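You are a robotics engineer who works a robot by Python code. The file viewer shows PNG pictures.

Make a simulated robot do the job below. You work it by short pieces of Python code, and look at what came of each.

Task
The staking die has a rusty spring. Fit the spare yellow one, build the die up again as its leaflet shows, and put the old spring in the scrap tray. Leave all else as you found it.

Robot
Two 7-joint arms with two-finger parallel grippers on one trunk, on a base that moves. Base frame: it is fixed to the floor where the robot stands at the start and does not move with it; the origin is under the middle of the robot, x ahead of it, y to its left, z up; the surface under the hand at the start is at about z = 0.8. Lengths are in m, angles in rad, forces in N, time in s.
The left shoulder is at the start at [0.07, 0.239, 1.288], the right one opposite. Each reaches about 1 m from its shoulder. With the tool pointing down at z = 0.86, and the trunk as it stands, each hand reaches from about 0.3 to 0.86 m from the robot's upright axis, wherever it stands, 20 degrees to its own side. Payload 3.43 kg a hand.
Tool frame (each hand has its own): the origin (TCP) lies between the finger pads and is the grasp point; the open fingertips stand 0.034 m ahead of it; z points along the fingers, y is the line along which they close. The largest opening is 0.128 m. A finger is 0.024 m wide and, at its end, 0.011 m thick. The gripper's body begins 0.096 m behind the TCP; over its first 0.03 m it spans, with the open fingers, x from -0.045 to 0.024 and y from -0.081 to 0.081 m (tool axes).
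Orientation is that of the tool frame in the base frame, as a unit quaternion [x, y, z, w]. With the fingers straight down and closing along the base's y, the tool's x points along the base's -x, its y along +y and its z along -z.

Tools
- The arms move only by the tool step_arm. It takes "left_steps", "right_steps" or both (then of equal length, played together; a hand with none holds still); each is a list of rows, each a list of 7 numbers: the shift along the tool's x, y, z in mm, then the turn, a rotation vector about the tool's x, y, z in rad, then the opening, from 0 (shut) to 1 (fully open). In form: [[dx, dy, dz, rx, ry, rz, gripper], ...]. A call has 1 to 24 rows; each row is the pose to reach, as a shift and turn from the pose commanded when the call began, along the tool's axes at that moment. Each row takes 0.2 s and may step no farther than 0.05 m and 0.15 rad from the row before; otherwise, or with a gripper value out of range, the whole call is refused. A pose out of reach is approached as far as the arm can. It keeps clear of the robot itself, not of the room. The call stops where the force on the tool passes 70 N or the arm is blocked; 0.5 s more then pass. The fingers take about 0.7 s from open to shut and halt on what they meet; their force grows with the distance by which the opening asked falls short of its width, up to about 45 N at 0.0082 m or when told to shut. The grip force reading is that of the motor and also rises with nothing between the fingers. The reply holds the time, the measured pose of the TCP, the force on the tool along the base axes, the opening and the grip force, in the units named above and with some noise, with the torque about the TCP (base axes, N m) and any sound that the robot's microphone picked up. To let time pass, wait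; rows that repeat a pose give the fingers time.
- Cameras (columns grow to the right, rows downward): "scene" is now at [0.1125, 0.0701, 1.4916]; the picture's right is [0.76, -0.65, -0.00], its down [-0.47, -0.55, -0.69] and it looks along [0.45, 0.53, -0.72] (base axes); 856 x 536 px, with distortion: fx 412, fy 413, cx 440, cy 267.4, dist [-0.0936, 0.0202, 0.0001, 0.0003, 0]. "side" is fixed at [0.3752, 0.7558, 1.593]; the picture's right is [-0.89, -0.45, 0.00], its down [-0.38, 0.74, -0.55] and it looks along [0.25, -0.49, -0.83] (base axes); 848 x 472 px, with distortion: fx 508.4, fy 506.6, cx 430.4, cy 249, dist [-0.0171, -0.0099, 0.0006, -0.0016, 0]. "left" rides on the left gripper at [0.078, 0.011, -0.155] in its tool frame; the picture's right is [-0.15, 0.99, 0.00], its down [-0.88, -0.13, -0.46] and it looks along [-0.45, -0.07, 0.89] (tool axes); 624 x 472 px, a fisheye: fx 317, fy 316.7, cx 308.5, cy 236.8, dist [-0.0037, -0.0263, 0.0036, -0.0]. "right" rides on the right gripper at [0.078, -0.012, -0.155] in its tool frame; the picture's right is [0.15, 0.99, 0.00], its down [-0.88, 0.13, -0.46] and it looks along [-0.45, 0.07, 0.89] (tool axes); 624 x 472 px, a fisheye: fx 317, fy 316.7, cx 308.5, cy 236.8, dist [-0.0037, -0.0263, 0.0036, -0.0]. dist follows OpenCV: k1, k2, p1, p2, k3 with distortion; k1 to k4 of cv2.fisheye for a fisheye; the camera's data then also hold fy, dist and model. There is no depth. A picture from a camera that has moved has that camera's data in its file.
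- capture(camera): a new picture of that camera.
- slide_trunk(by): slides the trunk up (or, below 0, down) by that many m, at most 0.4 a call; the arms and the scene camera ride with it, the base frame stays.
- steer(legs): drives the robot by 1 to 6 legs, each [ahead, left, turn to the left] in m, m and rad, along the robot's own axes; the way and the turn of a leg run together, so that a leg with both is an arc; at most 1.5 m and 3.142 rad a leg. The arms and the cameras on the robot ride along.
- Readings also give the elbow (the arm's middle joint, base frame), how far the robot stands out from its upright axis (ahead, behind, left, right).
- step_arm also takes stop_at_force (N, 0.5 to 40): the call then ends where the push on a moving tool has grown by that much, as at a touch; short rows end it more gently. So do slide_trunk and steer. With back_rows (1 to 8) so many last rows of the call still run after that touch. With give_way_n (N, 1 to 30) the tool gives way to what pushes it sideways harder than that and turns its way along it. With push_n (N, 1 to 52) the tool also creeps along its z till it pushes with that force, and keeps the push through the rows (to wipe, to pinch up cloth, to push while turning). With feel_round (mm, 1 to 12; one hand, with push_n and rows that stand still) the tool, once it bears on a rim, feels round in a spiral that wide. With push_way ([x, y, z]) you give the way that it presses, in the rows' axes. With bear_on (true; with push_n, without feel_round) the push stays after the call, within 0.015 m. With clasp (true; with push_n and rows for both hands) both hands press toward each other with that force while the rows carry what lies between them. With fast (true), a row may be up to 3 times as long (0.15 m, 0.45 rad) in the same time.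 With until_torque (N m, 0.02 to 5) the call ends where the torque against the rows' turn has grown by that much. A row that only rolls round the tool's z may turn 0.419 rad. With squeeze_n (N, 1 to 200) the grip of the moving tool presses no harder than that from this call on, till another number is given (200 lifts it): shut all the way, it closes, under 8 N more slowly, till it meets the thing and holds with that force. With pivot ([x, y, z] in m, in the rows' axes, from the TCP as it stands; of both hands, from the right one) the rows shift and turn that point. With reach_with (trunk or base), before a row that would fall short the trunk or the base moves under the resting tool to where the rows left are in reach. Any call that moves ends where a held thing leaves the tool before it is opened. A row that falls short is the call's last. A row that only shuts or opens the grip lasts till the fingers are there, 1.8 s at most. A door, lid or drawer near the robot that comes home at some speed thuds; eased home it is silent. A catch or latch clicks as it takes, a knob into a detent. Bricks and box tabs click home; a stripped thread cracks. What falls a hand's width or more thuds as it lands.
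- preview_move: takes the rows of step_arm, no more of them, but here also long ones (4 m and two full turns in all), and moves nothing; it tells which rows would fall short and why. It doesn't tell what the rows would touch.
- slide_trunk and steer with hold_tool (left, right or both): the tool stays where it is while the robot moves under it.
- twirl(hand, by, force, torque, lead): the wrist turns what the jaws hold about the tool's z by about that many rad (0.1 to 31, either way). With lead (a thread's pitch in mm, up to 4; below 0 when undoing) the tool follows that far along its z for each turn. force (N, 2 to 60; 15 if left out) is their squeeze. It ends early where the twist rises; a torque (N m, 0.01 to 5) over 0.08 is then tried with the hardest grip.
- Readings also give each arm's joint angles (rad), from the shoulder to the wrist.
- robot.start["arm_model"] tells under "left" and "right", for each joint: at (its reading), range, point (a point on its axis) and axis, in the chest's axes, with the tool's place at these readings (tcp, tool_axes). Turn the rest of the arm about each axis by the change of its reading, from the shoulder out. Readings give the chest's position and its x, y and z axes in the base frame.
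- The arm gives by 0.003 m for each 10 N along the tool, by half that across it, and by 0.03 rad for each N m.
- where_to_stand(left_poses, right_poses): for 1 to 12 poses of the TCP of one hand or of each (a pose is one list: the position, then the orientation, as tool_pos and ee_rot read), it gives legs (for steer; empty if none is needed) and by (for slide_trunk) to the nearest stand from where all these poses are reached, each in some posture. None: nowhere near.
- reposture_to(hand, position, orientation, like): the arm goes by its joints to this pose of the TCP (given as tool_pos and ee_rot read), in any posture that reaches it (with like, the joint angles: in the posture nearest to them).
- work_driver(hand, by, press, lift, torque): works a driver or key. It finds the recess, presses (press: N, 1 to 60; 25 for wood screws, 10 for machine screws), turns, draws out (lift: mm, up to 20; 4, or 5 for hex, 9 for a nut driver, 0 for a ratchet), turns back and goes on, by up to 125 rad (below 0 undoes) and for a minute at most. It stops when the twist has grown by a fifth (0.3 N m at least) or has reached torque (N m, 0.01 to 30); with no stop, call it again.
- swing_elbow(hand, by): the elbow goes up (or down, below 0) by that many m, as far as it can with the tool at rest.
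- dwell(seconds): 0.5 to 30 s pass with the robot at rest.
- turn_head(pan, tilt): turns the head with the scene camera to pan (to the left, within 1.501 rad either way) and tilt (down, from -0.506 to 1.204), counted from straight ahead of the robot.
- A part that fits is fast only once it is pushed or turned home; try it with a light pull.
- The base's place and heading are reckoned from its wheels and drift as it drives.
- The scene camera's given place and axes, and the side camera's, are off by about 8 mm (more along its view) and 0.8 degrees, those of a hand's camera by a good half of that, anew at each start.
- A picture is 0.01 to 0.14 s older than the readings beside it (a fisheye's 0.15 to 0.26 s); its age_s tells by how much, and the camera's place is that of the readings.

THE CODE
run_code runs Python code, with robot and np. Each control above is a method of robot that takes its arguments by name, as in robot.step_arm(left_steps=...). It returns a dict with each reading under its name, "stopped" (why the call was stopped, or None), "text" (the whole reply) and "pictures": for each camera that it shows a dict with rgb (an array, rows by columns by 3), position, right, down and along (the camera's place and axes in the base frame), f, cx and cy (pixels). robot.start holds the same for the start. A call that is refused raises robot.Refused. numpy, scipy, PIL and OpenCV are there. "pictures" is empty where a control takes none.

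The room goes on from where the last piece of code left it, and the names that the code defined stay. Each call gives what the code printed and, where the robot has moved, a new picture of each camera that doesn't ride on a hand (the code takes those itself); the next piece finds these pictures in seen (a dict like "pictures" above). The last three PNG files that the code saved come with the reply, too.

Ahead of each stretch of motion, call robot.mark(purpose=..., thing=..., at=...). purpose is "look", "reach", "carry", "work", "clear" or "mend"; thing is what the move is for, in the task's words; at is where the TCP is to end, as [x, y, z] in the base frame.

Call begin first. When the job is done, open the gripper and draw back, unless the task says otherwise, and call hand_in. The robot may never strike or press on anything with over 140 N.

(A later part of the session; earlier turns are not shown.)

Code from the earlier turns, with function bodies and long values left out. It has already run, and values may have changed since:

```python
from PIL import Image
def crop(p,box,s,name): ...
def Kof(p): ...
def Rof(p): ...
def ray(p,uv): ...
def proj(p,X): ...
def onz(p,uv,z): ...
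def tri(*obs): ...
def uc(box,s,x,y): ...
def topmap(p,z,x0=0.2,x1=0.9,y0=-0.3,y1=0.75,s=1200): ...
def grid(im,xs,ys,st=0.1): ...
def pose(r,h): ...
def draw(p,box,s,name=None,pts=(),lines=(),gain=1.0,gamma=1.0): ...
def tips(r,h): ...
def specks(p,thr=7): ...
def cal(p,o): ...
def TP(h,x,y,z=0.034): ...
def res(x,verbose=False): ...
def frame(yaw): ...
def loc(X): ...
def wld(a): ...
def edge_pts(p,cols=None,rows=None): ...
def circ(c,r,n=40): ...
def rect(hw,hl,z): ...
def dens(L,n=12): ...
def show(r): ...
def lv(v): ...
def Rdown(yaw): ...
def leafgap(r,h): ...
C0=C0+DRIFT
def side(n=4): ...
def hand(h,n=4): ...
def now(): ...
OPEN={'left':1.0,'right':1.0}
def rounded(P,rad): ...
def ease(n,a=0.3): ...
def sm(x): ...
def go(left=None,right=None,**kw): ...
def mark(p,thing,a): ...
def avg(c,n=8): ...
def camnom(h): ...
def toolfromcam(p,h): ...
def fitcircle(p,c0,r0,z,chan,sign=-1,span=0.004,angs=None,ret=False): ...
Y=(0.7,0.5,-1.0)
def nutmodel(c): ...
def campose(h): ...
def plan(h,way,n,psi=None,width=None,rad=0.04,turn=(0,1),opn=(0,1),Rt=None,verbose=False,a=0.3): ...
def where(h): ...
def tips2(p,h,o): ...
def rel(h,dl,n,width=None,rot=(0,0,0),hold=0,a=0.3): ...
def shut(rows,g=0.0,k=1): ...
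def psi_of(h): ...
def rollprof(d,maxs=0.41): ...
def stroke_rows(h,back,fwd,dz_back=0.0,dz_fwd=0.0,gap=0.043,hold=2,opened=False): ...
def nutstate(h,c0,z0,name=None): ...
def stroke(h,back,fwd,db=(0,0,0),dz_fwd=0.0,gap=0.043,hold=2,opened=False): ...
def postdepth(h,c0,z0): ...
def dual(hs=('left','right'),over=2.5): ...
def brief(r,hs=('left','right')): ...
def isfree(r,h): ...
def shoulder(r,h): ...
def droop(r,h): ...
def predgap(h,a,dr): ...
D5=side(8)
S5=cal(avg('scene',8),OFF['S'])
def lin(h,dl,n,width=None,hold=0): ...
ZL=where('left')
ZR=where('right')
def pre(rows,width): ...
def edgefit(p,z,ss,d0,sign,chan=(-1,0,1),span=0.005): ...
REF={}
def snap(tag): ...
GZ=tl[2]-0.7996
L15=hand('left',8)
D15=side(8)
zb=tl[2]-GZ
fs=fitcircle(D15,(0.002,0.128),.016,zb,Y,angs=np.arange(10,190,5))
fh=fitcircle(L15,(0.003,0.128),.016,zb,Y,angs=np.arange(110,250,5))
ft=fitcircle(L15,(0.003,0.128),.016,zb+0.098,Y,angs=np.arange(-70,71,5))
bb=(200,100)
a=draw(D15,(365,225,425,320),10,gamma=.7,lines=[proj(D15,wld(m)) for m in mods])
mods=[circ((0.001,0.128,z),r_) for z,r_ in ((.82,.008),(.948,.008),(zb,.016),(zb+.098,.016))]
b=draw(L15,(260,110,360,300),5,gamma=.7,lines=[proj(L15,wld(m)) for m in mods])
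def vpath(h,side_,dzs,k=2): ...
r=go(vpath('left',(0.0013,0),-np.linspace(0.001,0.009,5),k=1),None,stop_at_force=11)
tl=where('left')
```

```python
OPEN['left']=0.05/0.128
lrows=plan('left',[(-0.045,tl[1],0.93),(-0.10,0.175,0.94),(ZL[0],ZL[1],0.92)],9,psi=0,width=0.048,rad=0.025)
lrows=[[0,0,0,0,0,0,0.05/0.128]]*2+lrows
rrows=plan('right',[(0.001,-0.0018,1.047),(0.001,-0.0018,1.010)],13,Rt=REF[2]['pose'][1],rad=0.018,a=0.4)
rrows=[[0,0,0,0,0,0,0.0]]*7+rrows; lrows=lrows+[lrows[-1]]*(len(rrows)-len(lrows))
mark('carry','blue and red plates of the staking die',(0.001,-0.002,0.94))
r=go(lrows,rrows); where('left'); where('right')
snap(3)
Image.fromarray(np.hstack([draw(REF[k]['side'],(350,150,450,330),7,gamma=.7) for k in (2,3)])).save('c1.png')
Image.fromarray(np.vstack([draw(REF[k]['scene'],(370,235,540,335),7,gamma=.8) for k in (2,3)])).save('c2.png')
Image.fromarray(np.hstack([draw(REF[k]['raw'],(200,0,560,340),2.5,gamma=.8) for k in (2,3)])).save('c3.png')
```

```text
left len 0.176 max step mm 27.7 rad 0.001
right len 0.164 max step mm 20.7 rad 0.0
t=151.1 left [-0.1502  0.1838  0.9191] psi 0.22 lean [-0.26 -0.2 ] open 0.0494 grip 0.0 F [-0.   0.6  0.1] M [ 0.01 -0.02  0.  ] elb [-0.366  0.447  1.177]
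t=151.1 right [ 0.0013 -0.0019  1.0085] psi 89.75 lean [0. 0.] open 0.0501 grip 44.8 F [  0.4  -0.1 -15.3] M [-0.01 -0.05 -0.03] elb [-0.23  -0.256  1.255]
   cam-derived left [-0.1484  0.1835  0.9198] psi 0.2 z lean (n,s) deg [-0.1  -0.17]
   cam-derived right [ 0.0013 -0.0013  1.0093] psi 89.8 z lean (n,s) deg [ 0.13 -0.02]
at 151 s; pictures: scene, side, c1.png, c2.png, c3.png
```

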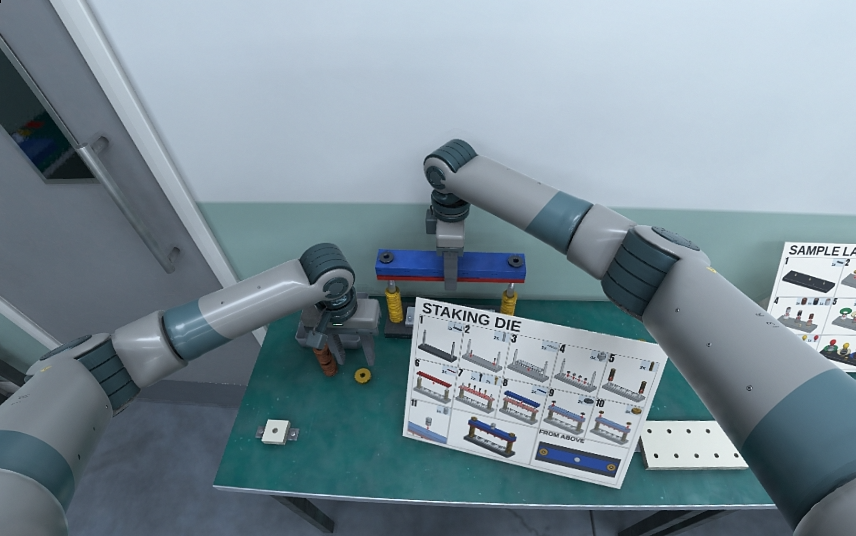

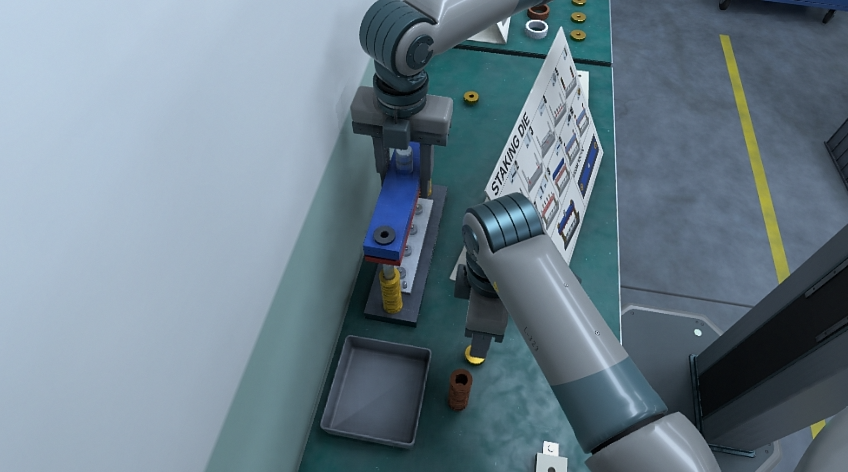

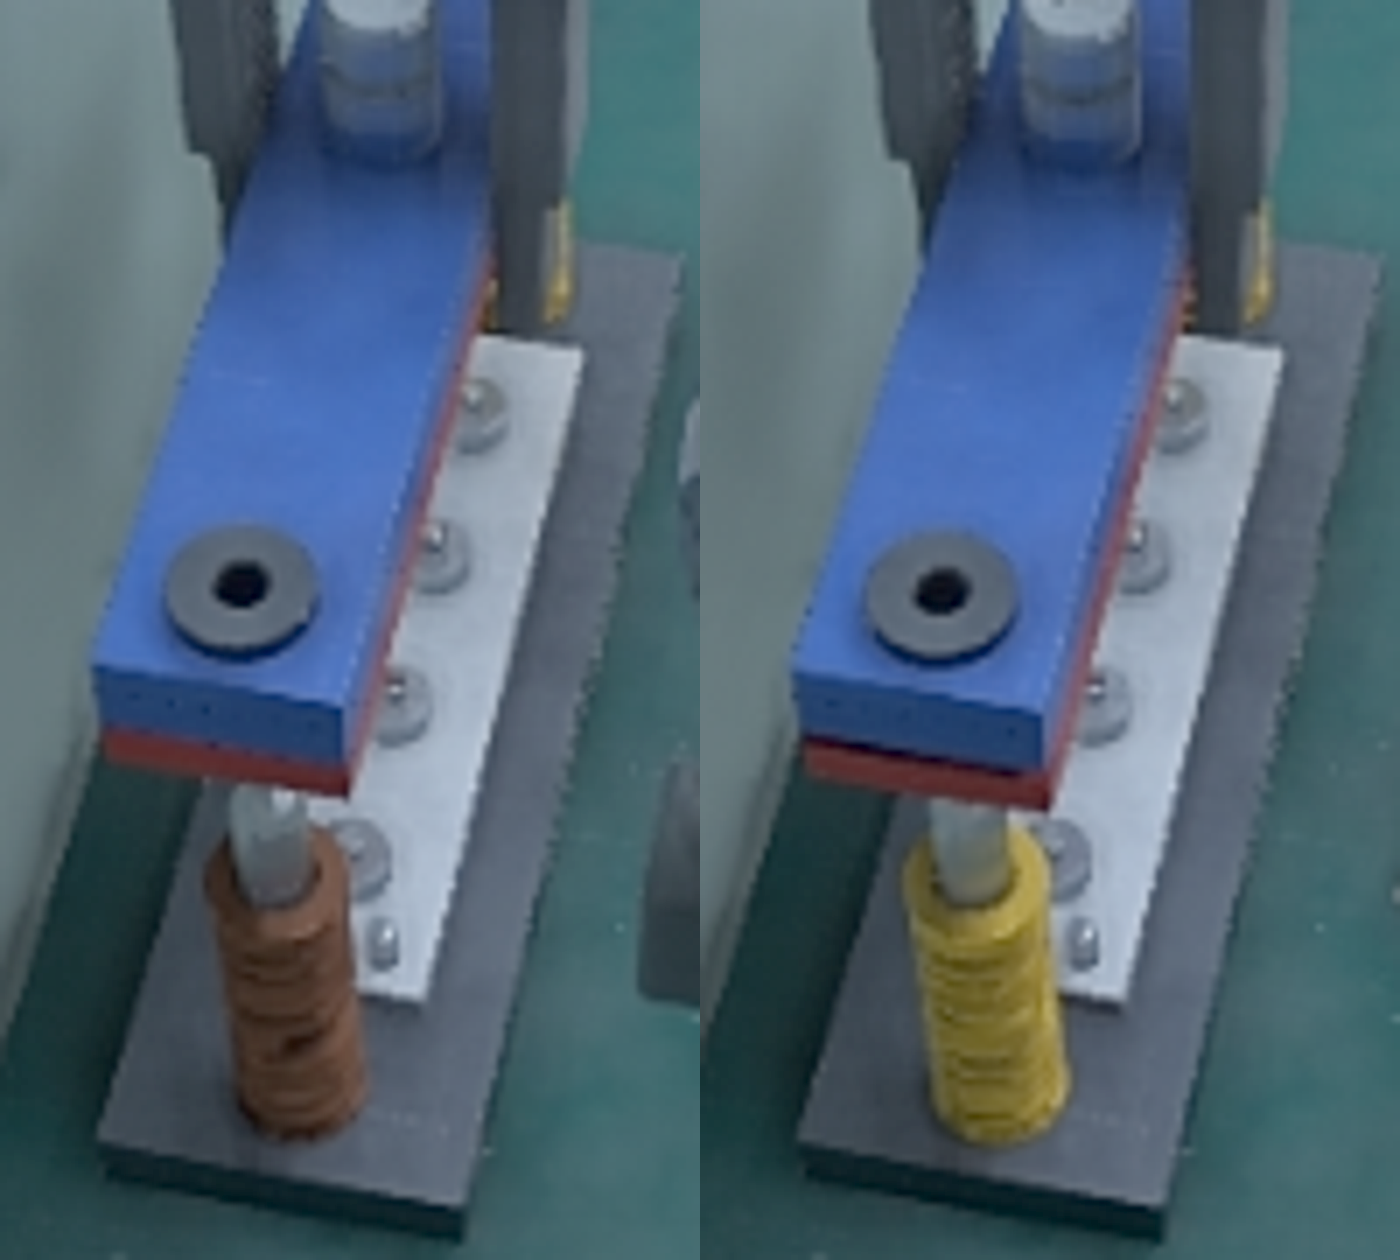

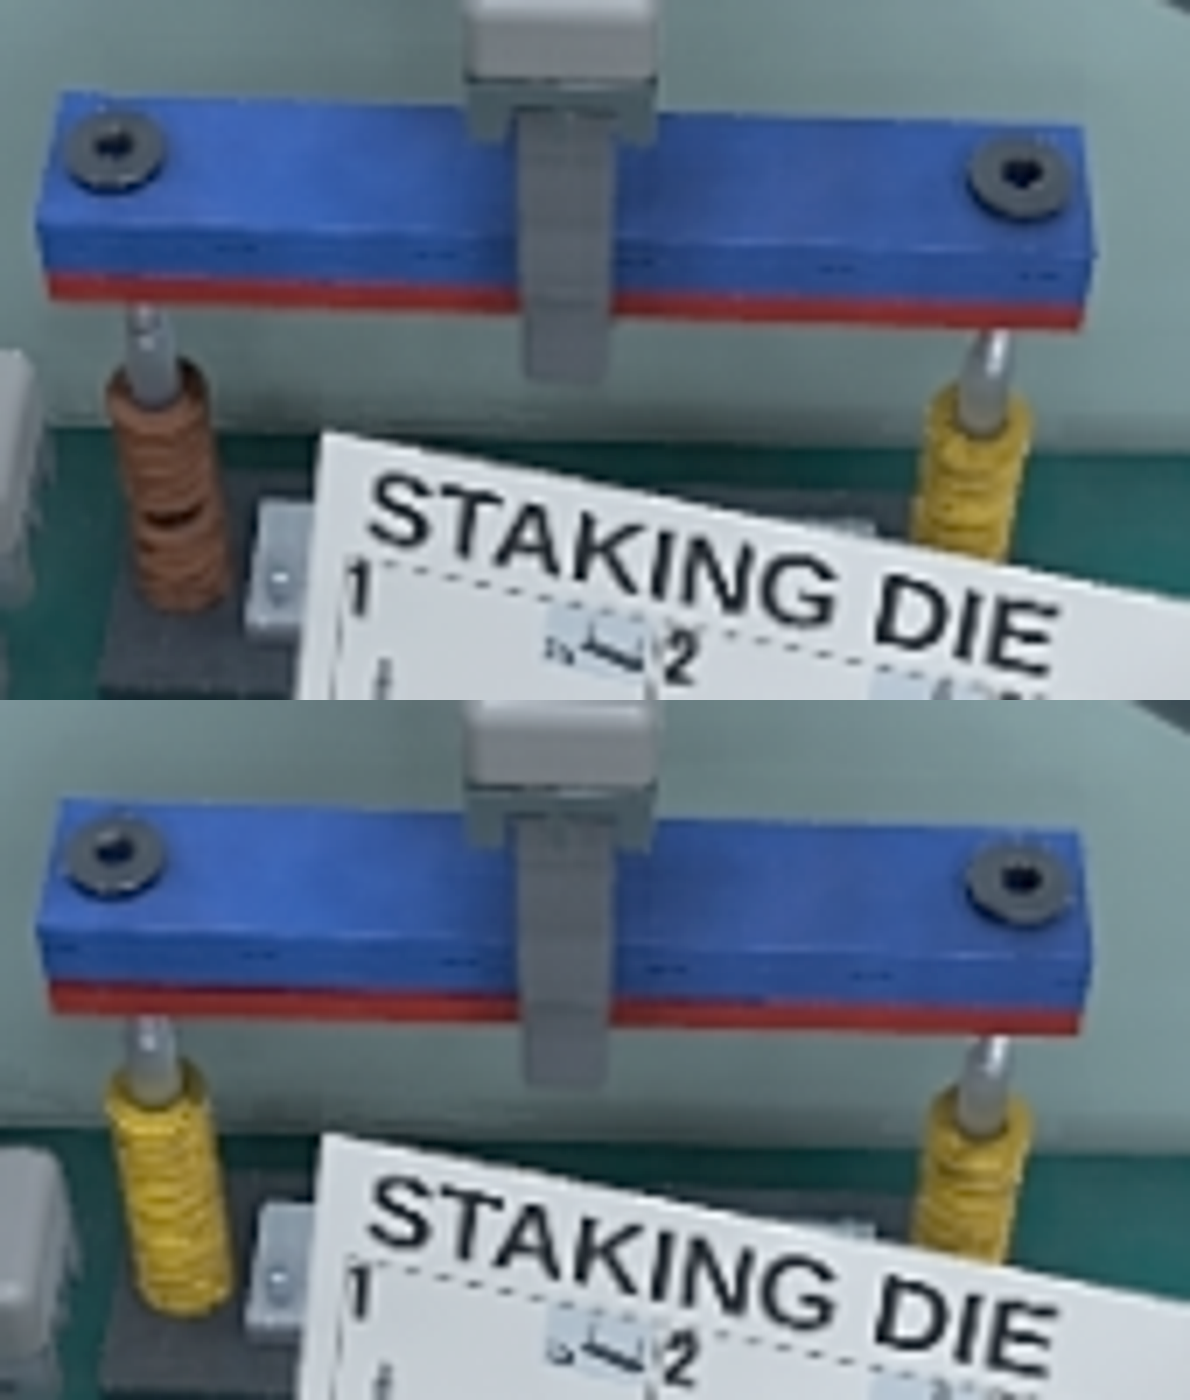

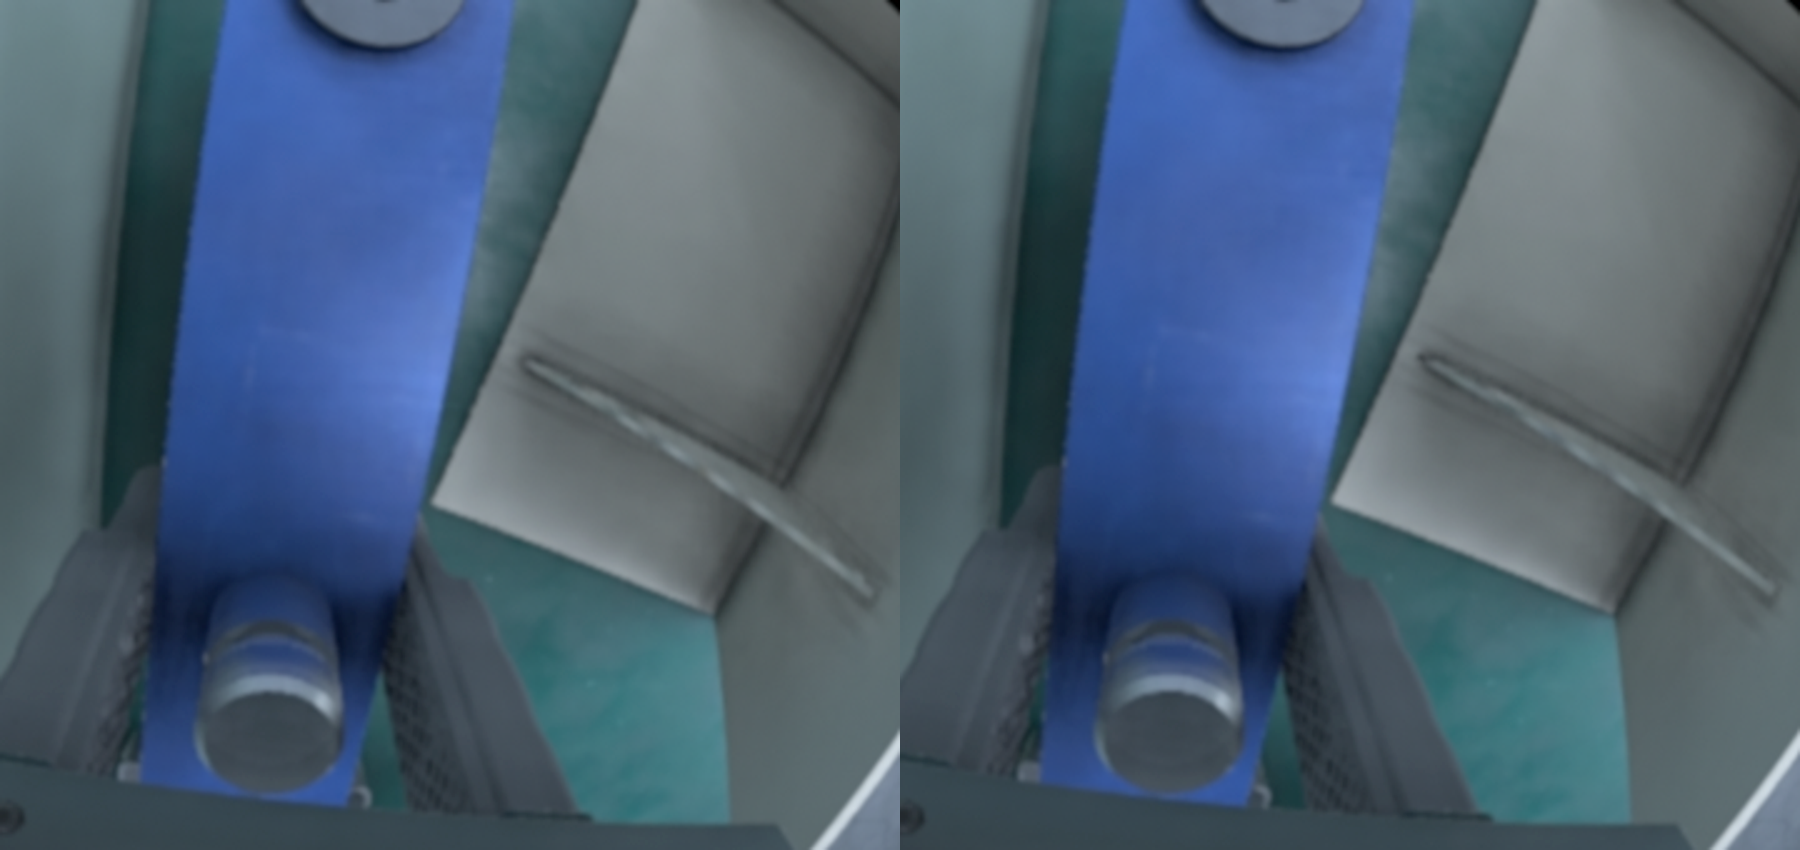

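```python
r=go(None,vpath('right',(0,-0.0004),-np.linspace(0.005,0.047,10)),stop_at_force=10); tl=where('right')
snap(4)
Image.fromarray(np.hstack([draw(REF[k]['side'],(350,150,450,330),7,gamma=.7) for k in (1,4)])).save('c1.png')
draw(REF[4]['scene'],(370,235,540,335),8,'c2.png',gamma=.8)
```

```text
t=153.6 right [ 0.0007 -0.0026  0.9611] psi 89.75 lean [0. 0.] open 0.0501 grip 45.5 F [ -0.6   0.6 -15.4] M [-0.05  0.02 -0.07] elb [-0.242 -0.248  1.236]
   cam-derived right [ 0.0017 -0.001   0.9631] psi 89.73 z lean (n,s) deg [ 0.13 -0.03]
at 154 s; pictures: scene, side, c1.png, c2.png
```

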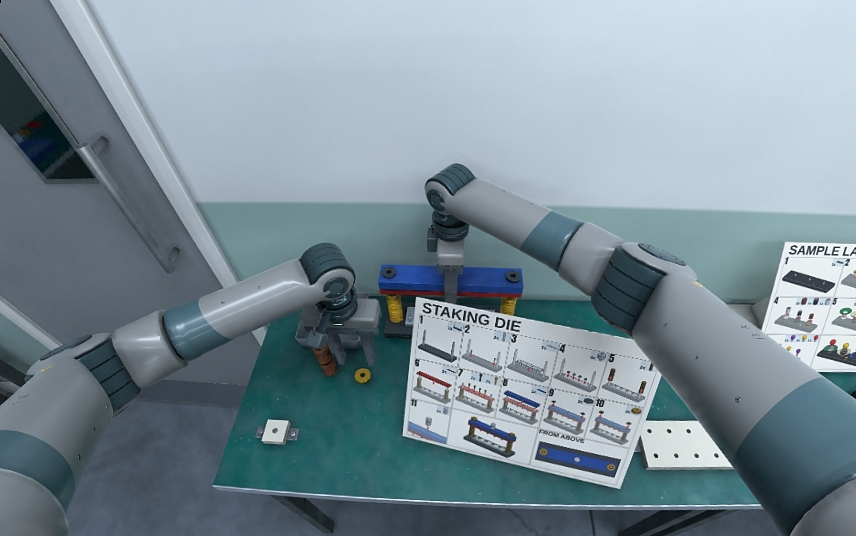

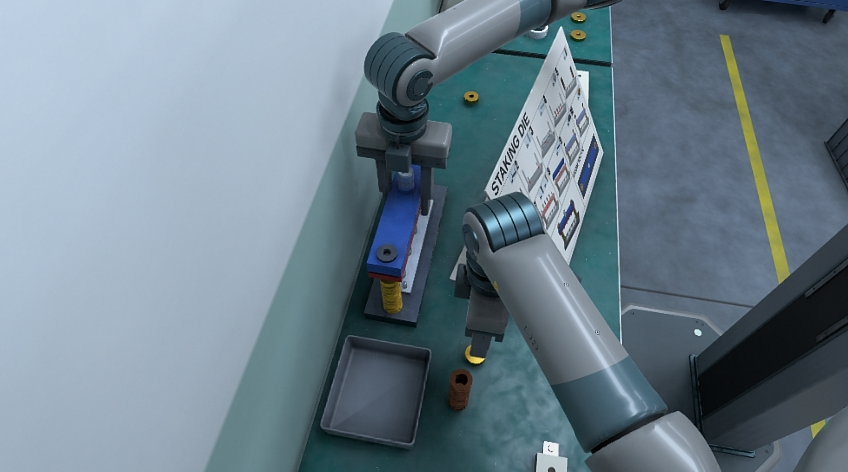

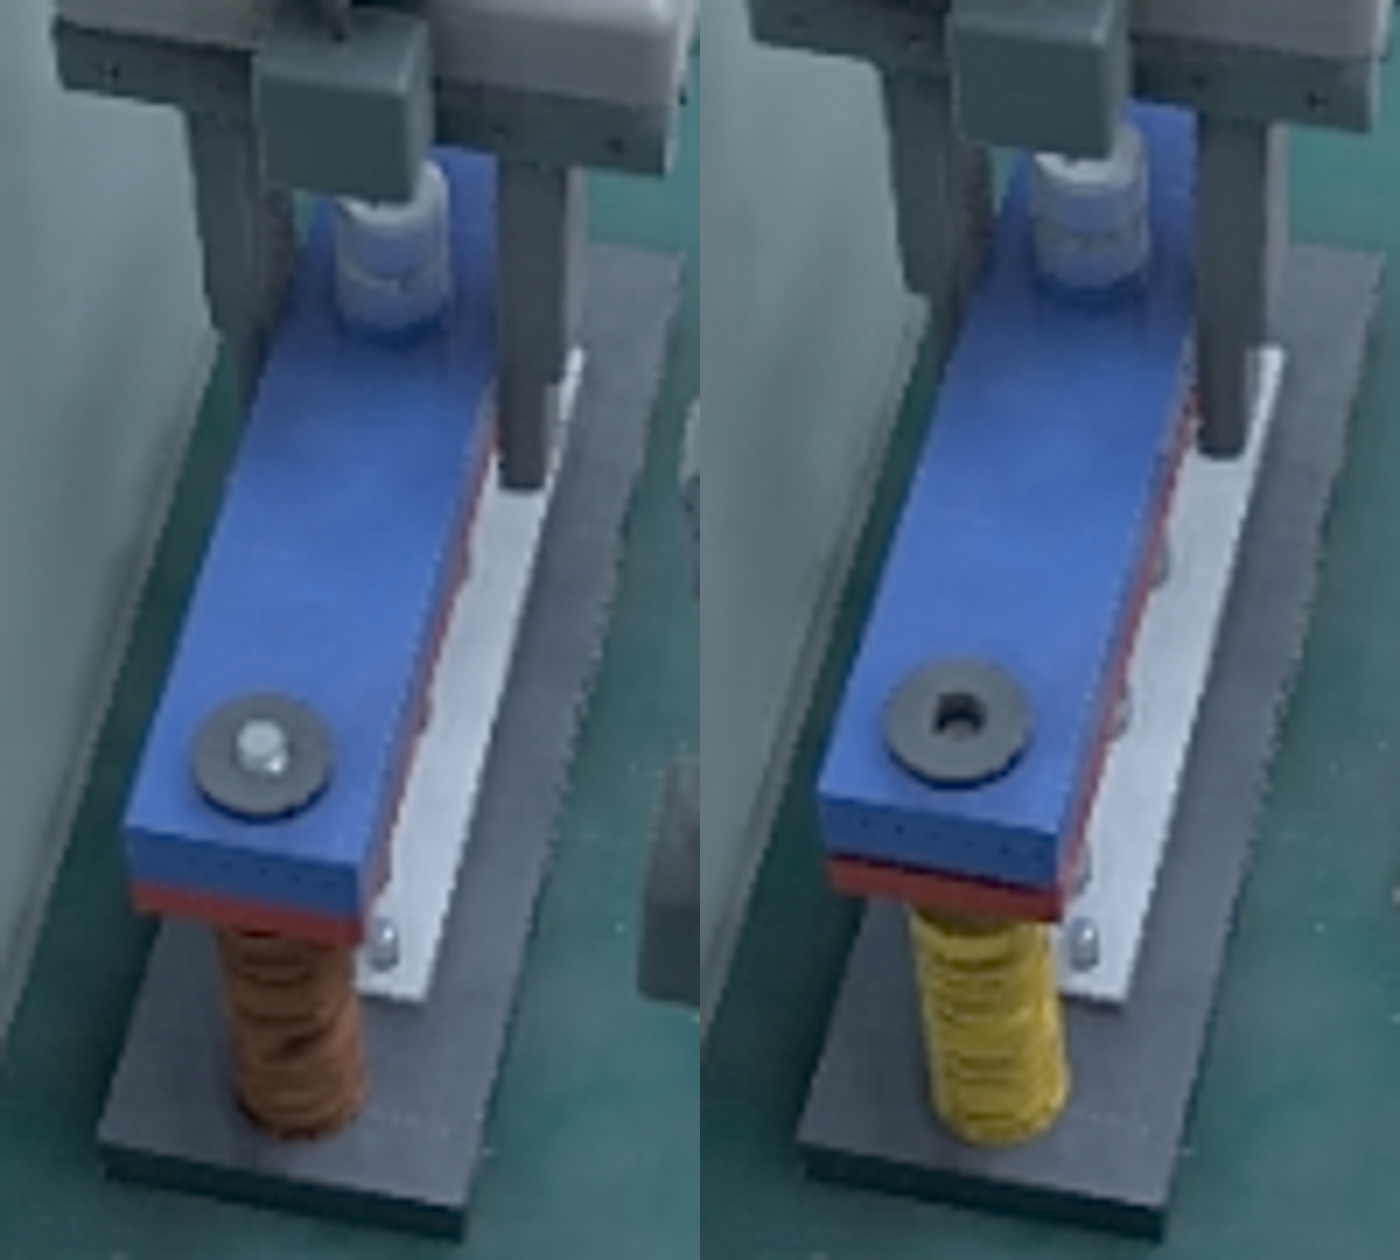

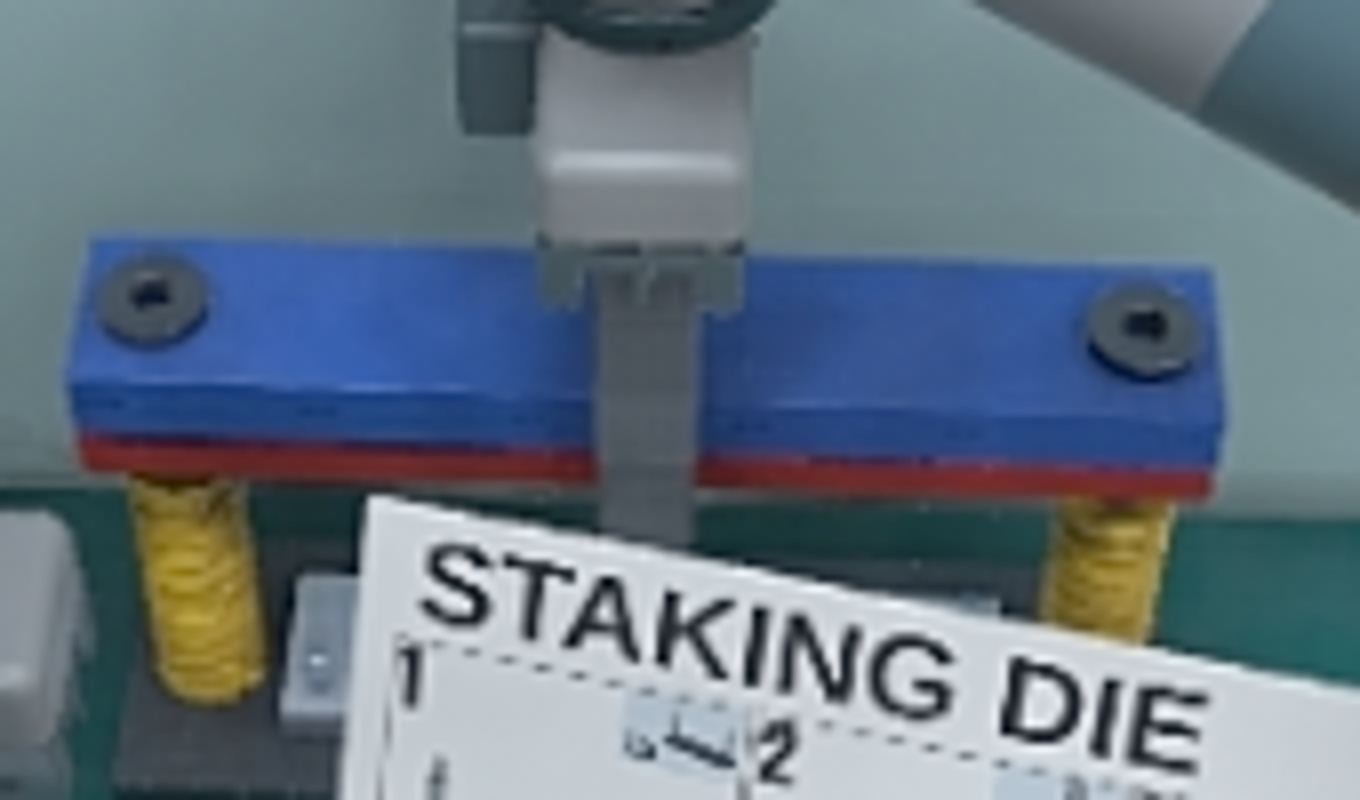

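```python
r=go(None,vpath('right',(0,0),-np.linspace(0.003,0.011,4)),stop_at_force=10); tl=where('right')
snap(5)
Image.fromarray(np.hstack([draw(REF[k]['side'],(350,220,450,330),7,gamma=.7) for k in (1,5)])).save('c1.png')
draw(REF[5]['scene'],(370,235,540,335),8,'c2.png',gamma=.8)
Image.fromarray(np.hstack([draw(REF[k]['raw'],(280,0,420,60),6,gamma=.8) for k in (1,5)])).save('c3.png')
```

```text
t=154.9 right [ 0.0004 -0.0017  0.9518] psi 89.75 lean [0. 0.] open 0.0501 grip 45.2 F [  0.8   0.2 -15.7] M [-0.02  0.02  0.  ] elb [-0.242 -0.245  1.232]
   cam-derived right [-0.0005 -0.0018  0.9517] psi 89.86 z lean (n,s) deg [0.06 0.07]
at 155 s; pictures: scene, side, c1.png, c2.png, c3.png
```

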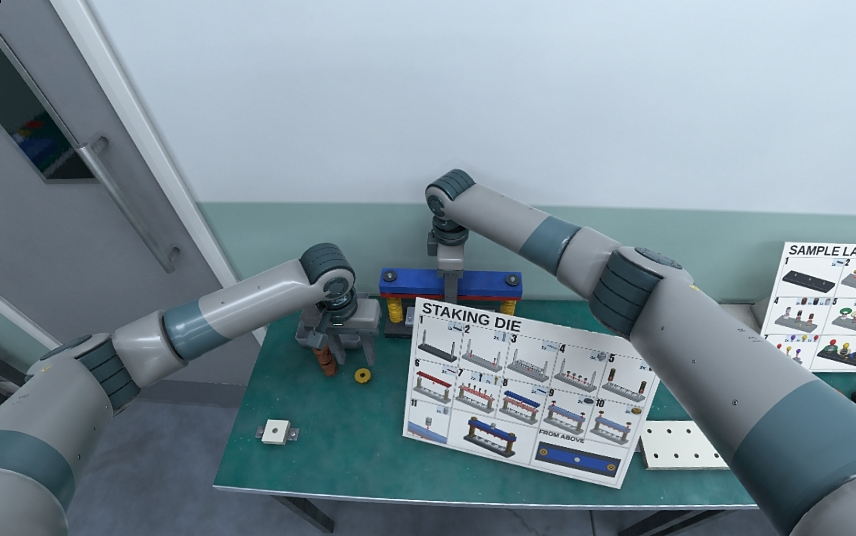

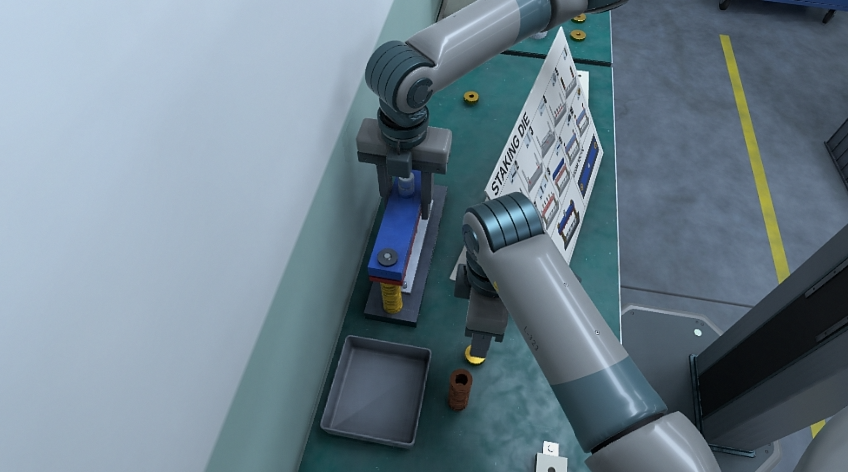

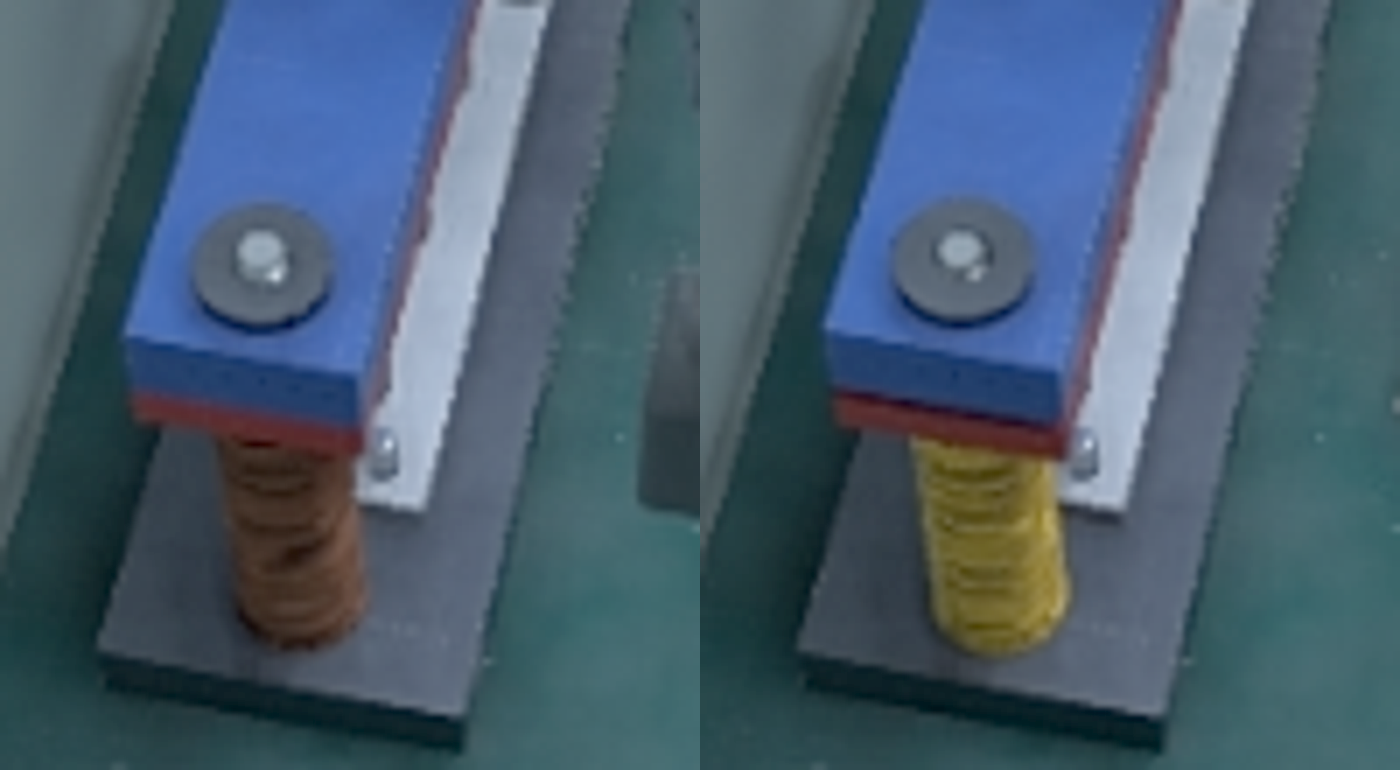

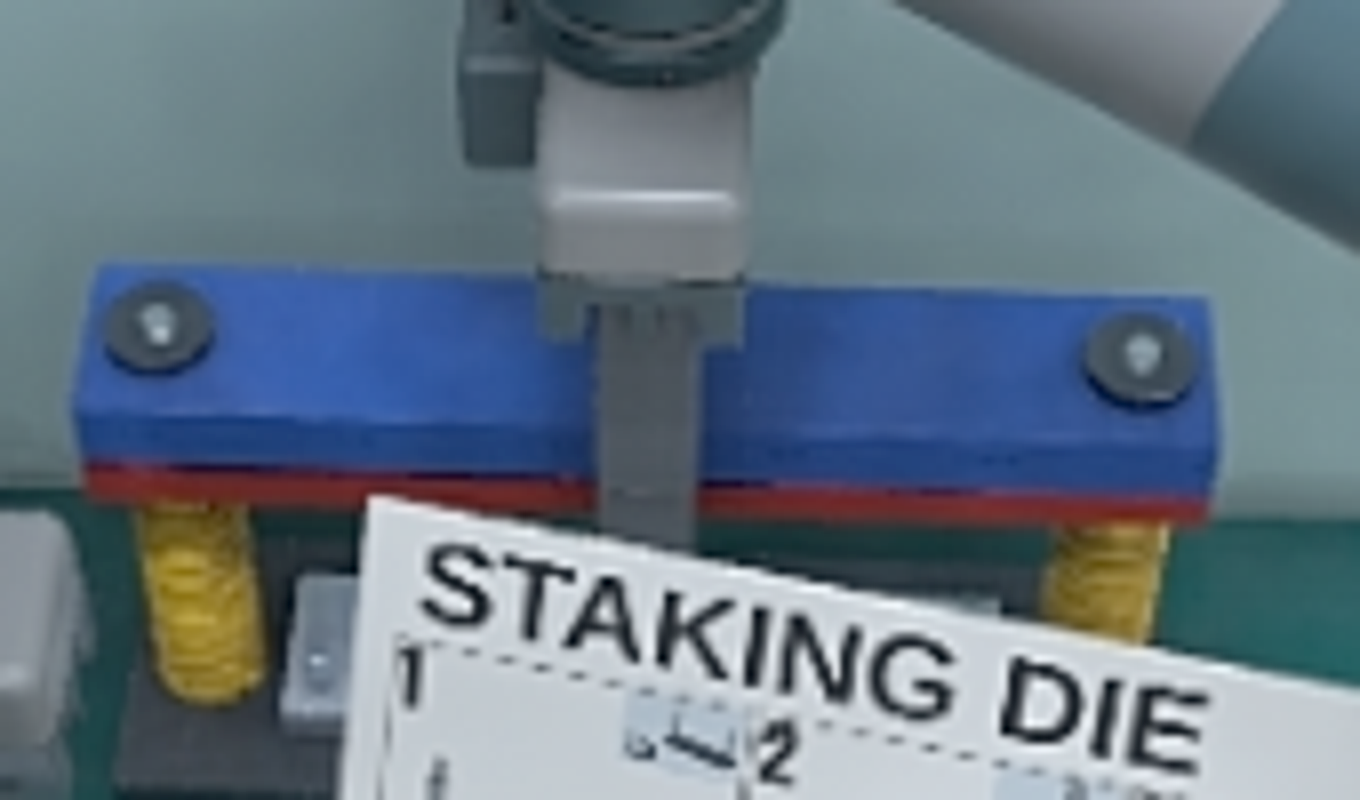

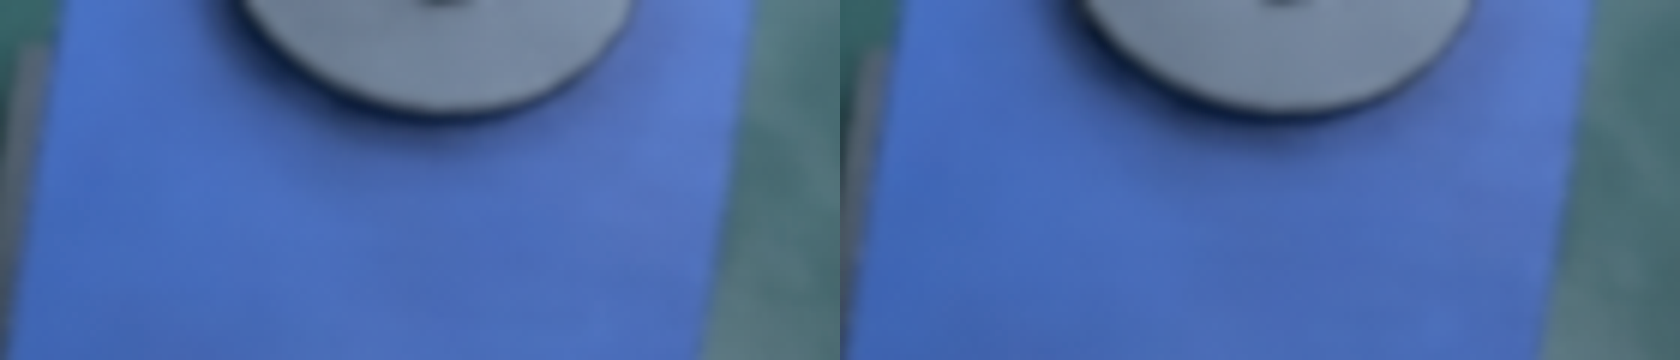

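```python
r=go(None,vpath('right',(0,0),-np.linspace(0.003,0.024,9)),stop_at_force=22); tl=where('right')
snap(6)
Image.fromarray(np.hstack([draw(REF[k]['side'],(350,220,450,330),7,gamma=.7) for k in (0,6)])).save('c1.png')
Image.fromarray(np.vstack([draw(REF[k]['scene'],(370,255,540,335),8,gamma=.8) for k in (0,6)])).save('c2.png')
```

```text
STOPPED: stopped in row 9 (right hand): the force on the tool changed by as much as was asked; the commanded pose now lies on the row's line, as far along as the tool got
  > stopped in row 9 (right hand): the force on the tool changed by as much as was asked; the commanded pose now lies on the row's line, as far along as the tool got
t=157.3 right [ 0.001  -0.0016  0.9426] psi 89.75 lean [-0.09 -0.07] open 0.0501 grip 45.3 F [-2.1 -0.2 -8.7] M [0.01 0.02 0.04] elb [-0.246 -0.24   1.226]
   cam-derived right [ 0.0008 -0.0012  0.9409] psi 89.87 z lean (n,s) deg [ 0.05 -0.03]
at 157 s; pictures: scene, side, c1.png, c2.png
```

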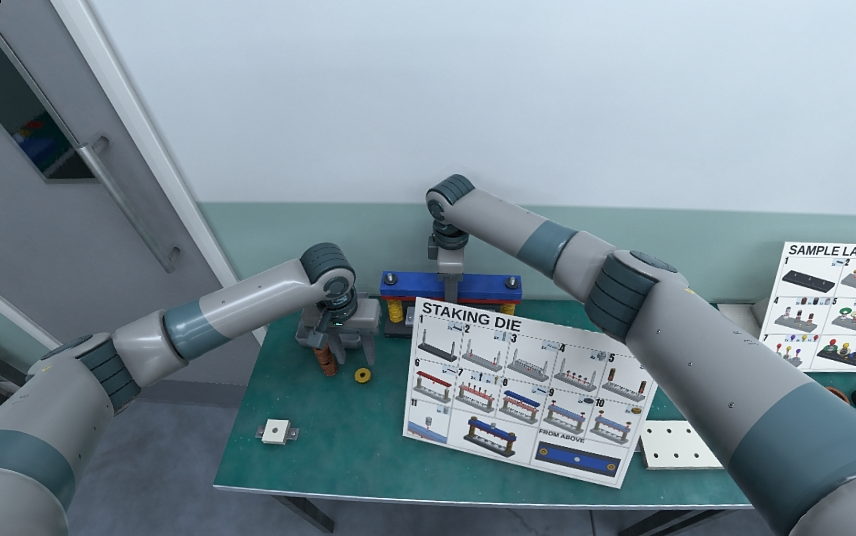

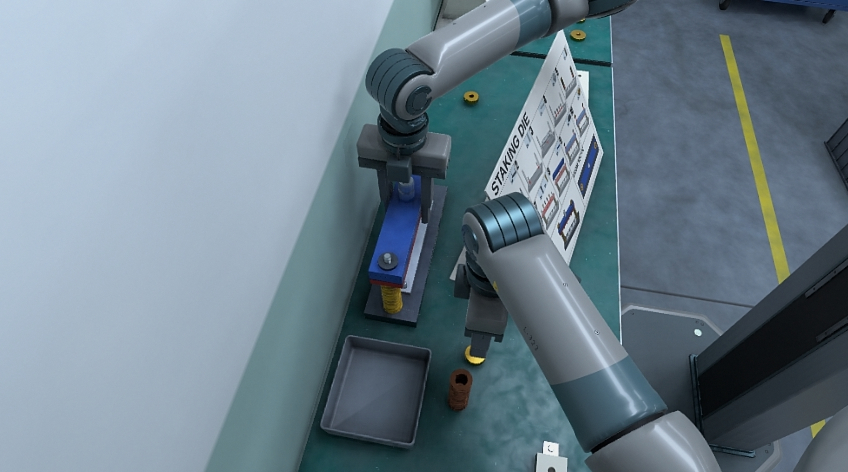

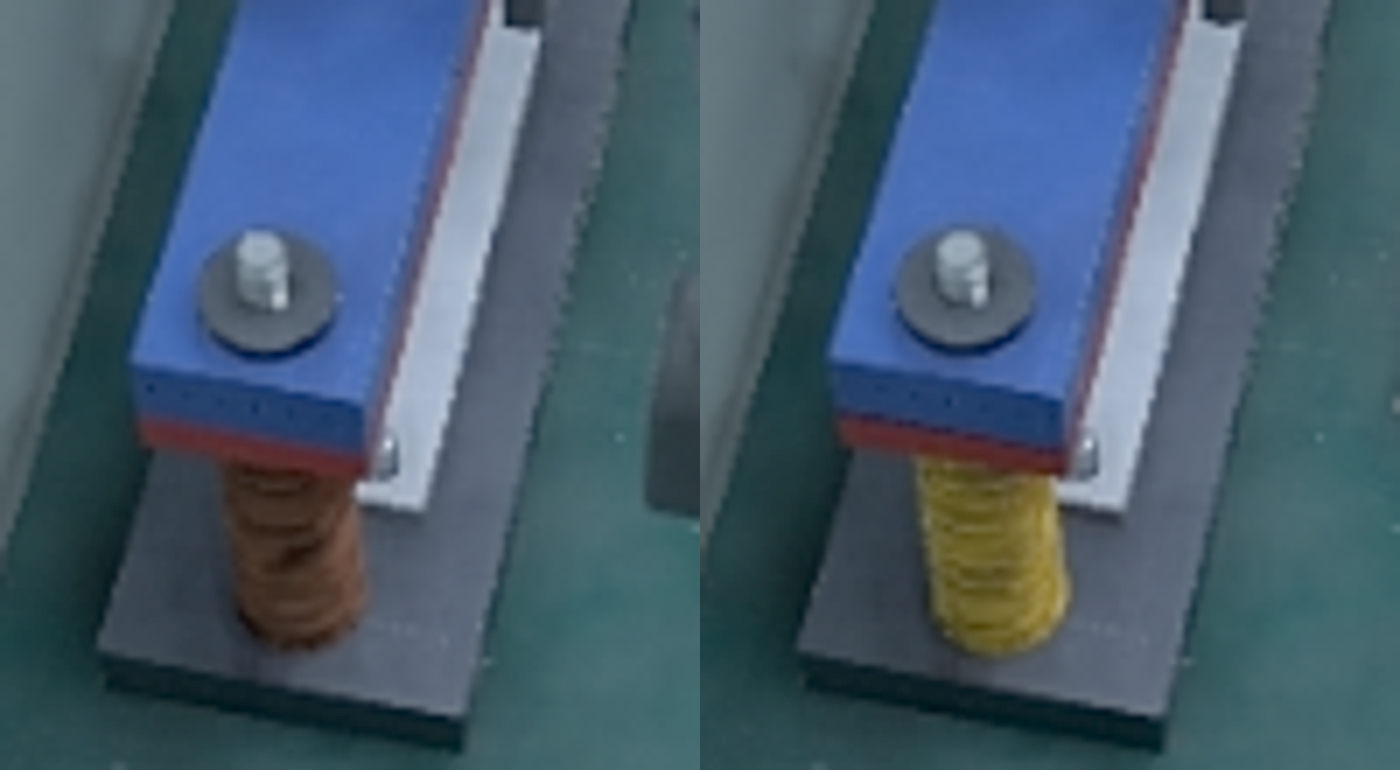

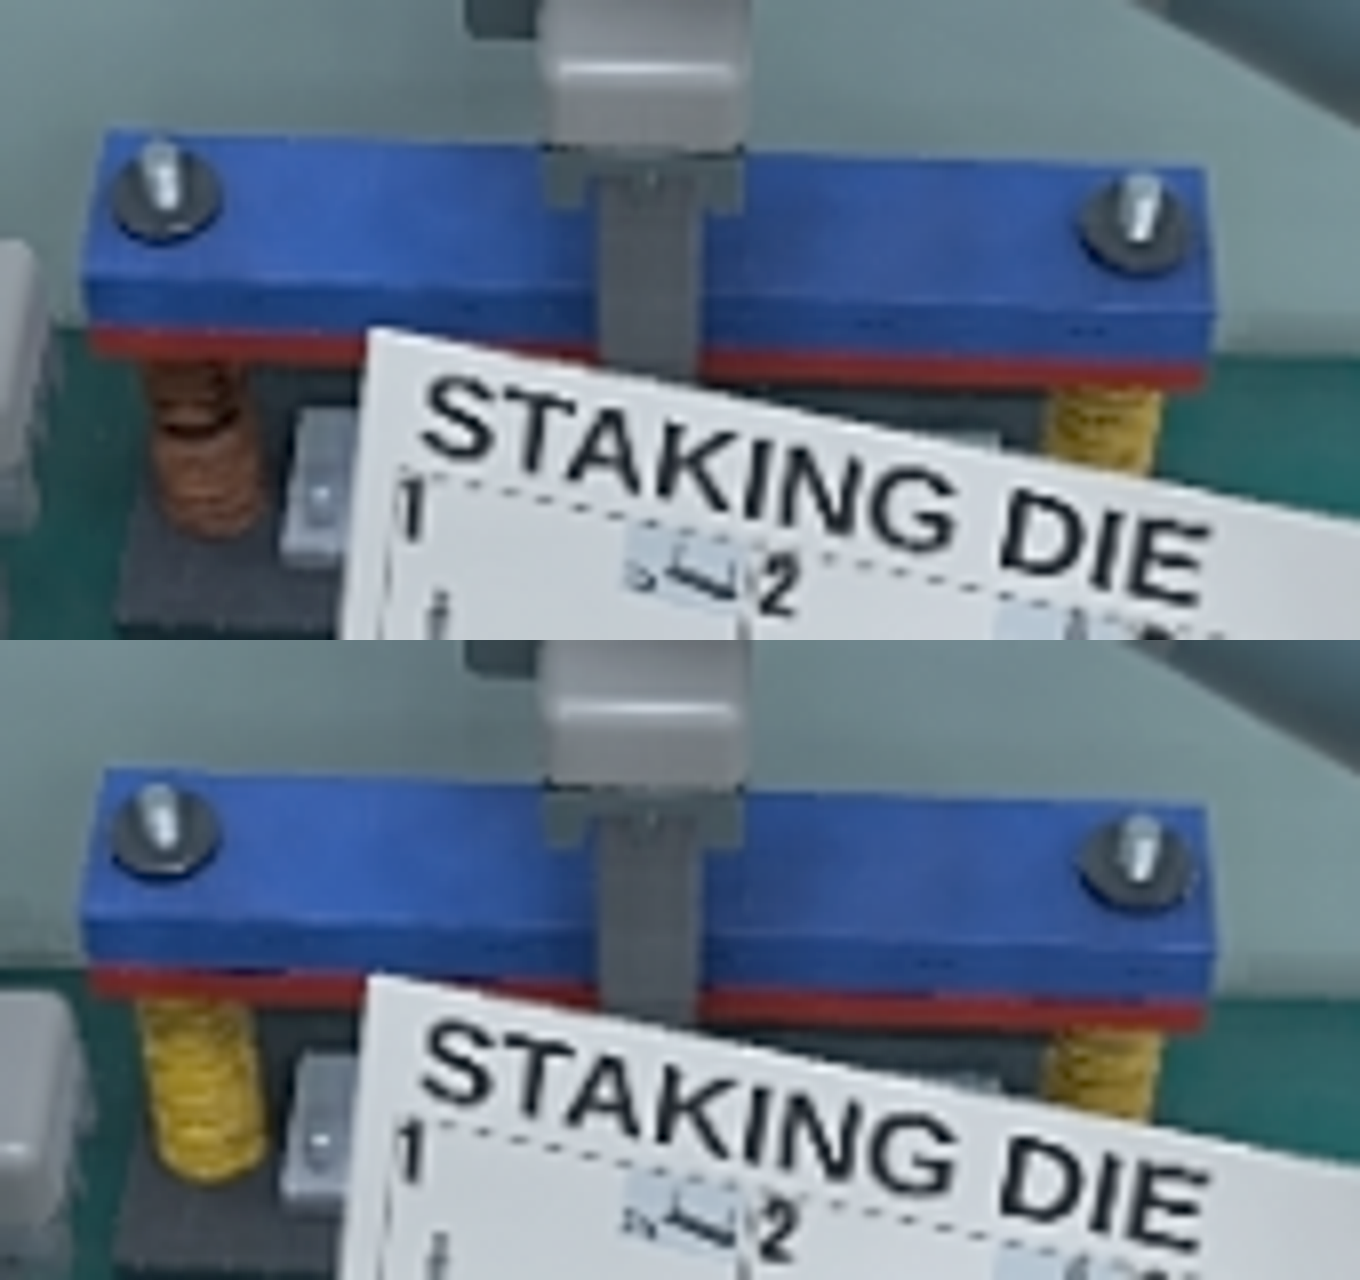

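```python
mark('clear','blue and red plates of the staking die',(0.001,-0.001,1.0))
r=go(None,[[0,0,1.5,0,0,0,0.0],[0,0,2.0,0,0,0,0.066/0.128],[0,0,2.0,0,0,0,0.066/0.128]])
tl=where('right')
rrows=plan('right',[(tl[0],tl[1],1.012),(0.0,-0.2,1.012),(ZR[0],ZR[1],0.97),(ZR[0],ZR[1],0.865)],19,psi=95,width=0.047,rad=[0.04,0.08,0.06],opn=(0.45,0.9))
lrows=plan('left',[(ZL[0],ZL[1],0.865)],5,psi=0,width=0.047)
lrows=[[0,0,0,0,0,0,OPEN['left']]]*(len(rrows)-len(lrows))+lrows
mark('reach','knurled nuts of the staking die',(ZR[0],ZR[1],0.837))
r=go(lrows,rrows); print(leafgap(r,'right'))
NP={}
for h,Z in (('left',ZL),('right',ZR)):
    tl=where(h); p=hand(h,6); f=fitcircle(p,Z[:2],.017,0.815,Y); print(f,(f[0]-tl)*1000); NP[h]=(p,f)
Image.fromarray(np.hstack([draw(NP[h][0],(240,130,380,270),6,gamma=.8,lines=[proj(NP[h][0],wld(circ(NP[h][1][0],.017)))]) for h in NP])).save('c1.png')
D16=side(8); S16=avg('scene',8)
Image.fromarray(np.hstack([draw(q,(360,115,450,330),6,gamma=.7) for q in (D5,D16)])).save('c2.png')
Image.fromarray(np.vstack([draw(q,(370,255,540,335),8,gamma=.8) for q in (S5,S16)])).save('c3.png')
```

```text
t=158.3 right [ 0.0005 -0.0011  0.9381] psi 89.75 lean [ 0.23 -0.11] open 0.066 grip 0.0 F [ 0.9 -0.4 -0.4] M [ 0.    0.   -0.01] elb [-0.246 -0.234  1.224]
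   cam-derived right [ 0.0007 -0.0024  0.9389] psi 89.82 z lean (n,s) deg [ 0.2  -0.03]
right len 0.59 max step mm 44.0 rad 0.007
left len 0.055 max step mm 15.7 rad 0.002
t=163.6 left [-0.1485  0.1851  0.8645] psi 0.23 lean [ 0.23 -0.03] open 0.0473 grip 0.0 F [ 0.5 -0.3 -0.1] M [ 0.01 -0.02  0.02] elb [-0.376  0.436  1.157]
t=163.6 right [-0.0505 -0.4397  0.8629] psi 95.09 lean [ 0.15 -0.18] open 0.0471 grip 0.1 F [-0.3  0.1  0.3] M [ 0.04 -0.01 -0.01] elb [-0.361 -0.533  1.21 ]
0.145
   cam-derived left [-0.1473  0.1849  0.8638] psi 0.1 z lean (n,s) deg [0.24 0.  ]
(array([-0.1481,  0.1849,  0.815 ]), np.float64(0.01696623006072775), np.float64(0.08970130761018491)) [ -0.7658  -0.0139 -48.8234]
   cam-derived right [-0.051  -0.4401  0.8632] psi 95.07 z lean (n,s) deg [ 0.01 -0.17]
(array([-0.0517, -0.4412,  0.815 ]), np.float64(0.016785962478852286), np.float64(0.0619866714671128)) [ -0.6702  -1.0613 -48.1635]
at 164 s; pictures: scene, side, c1.png, c2.png, c3.png
```

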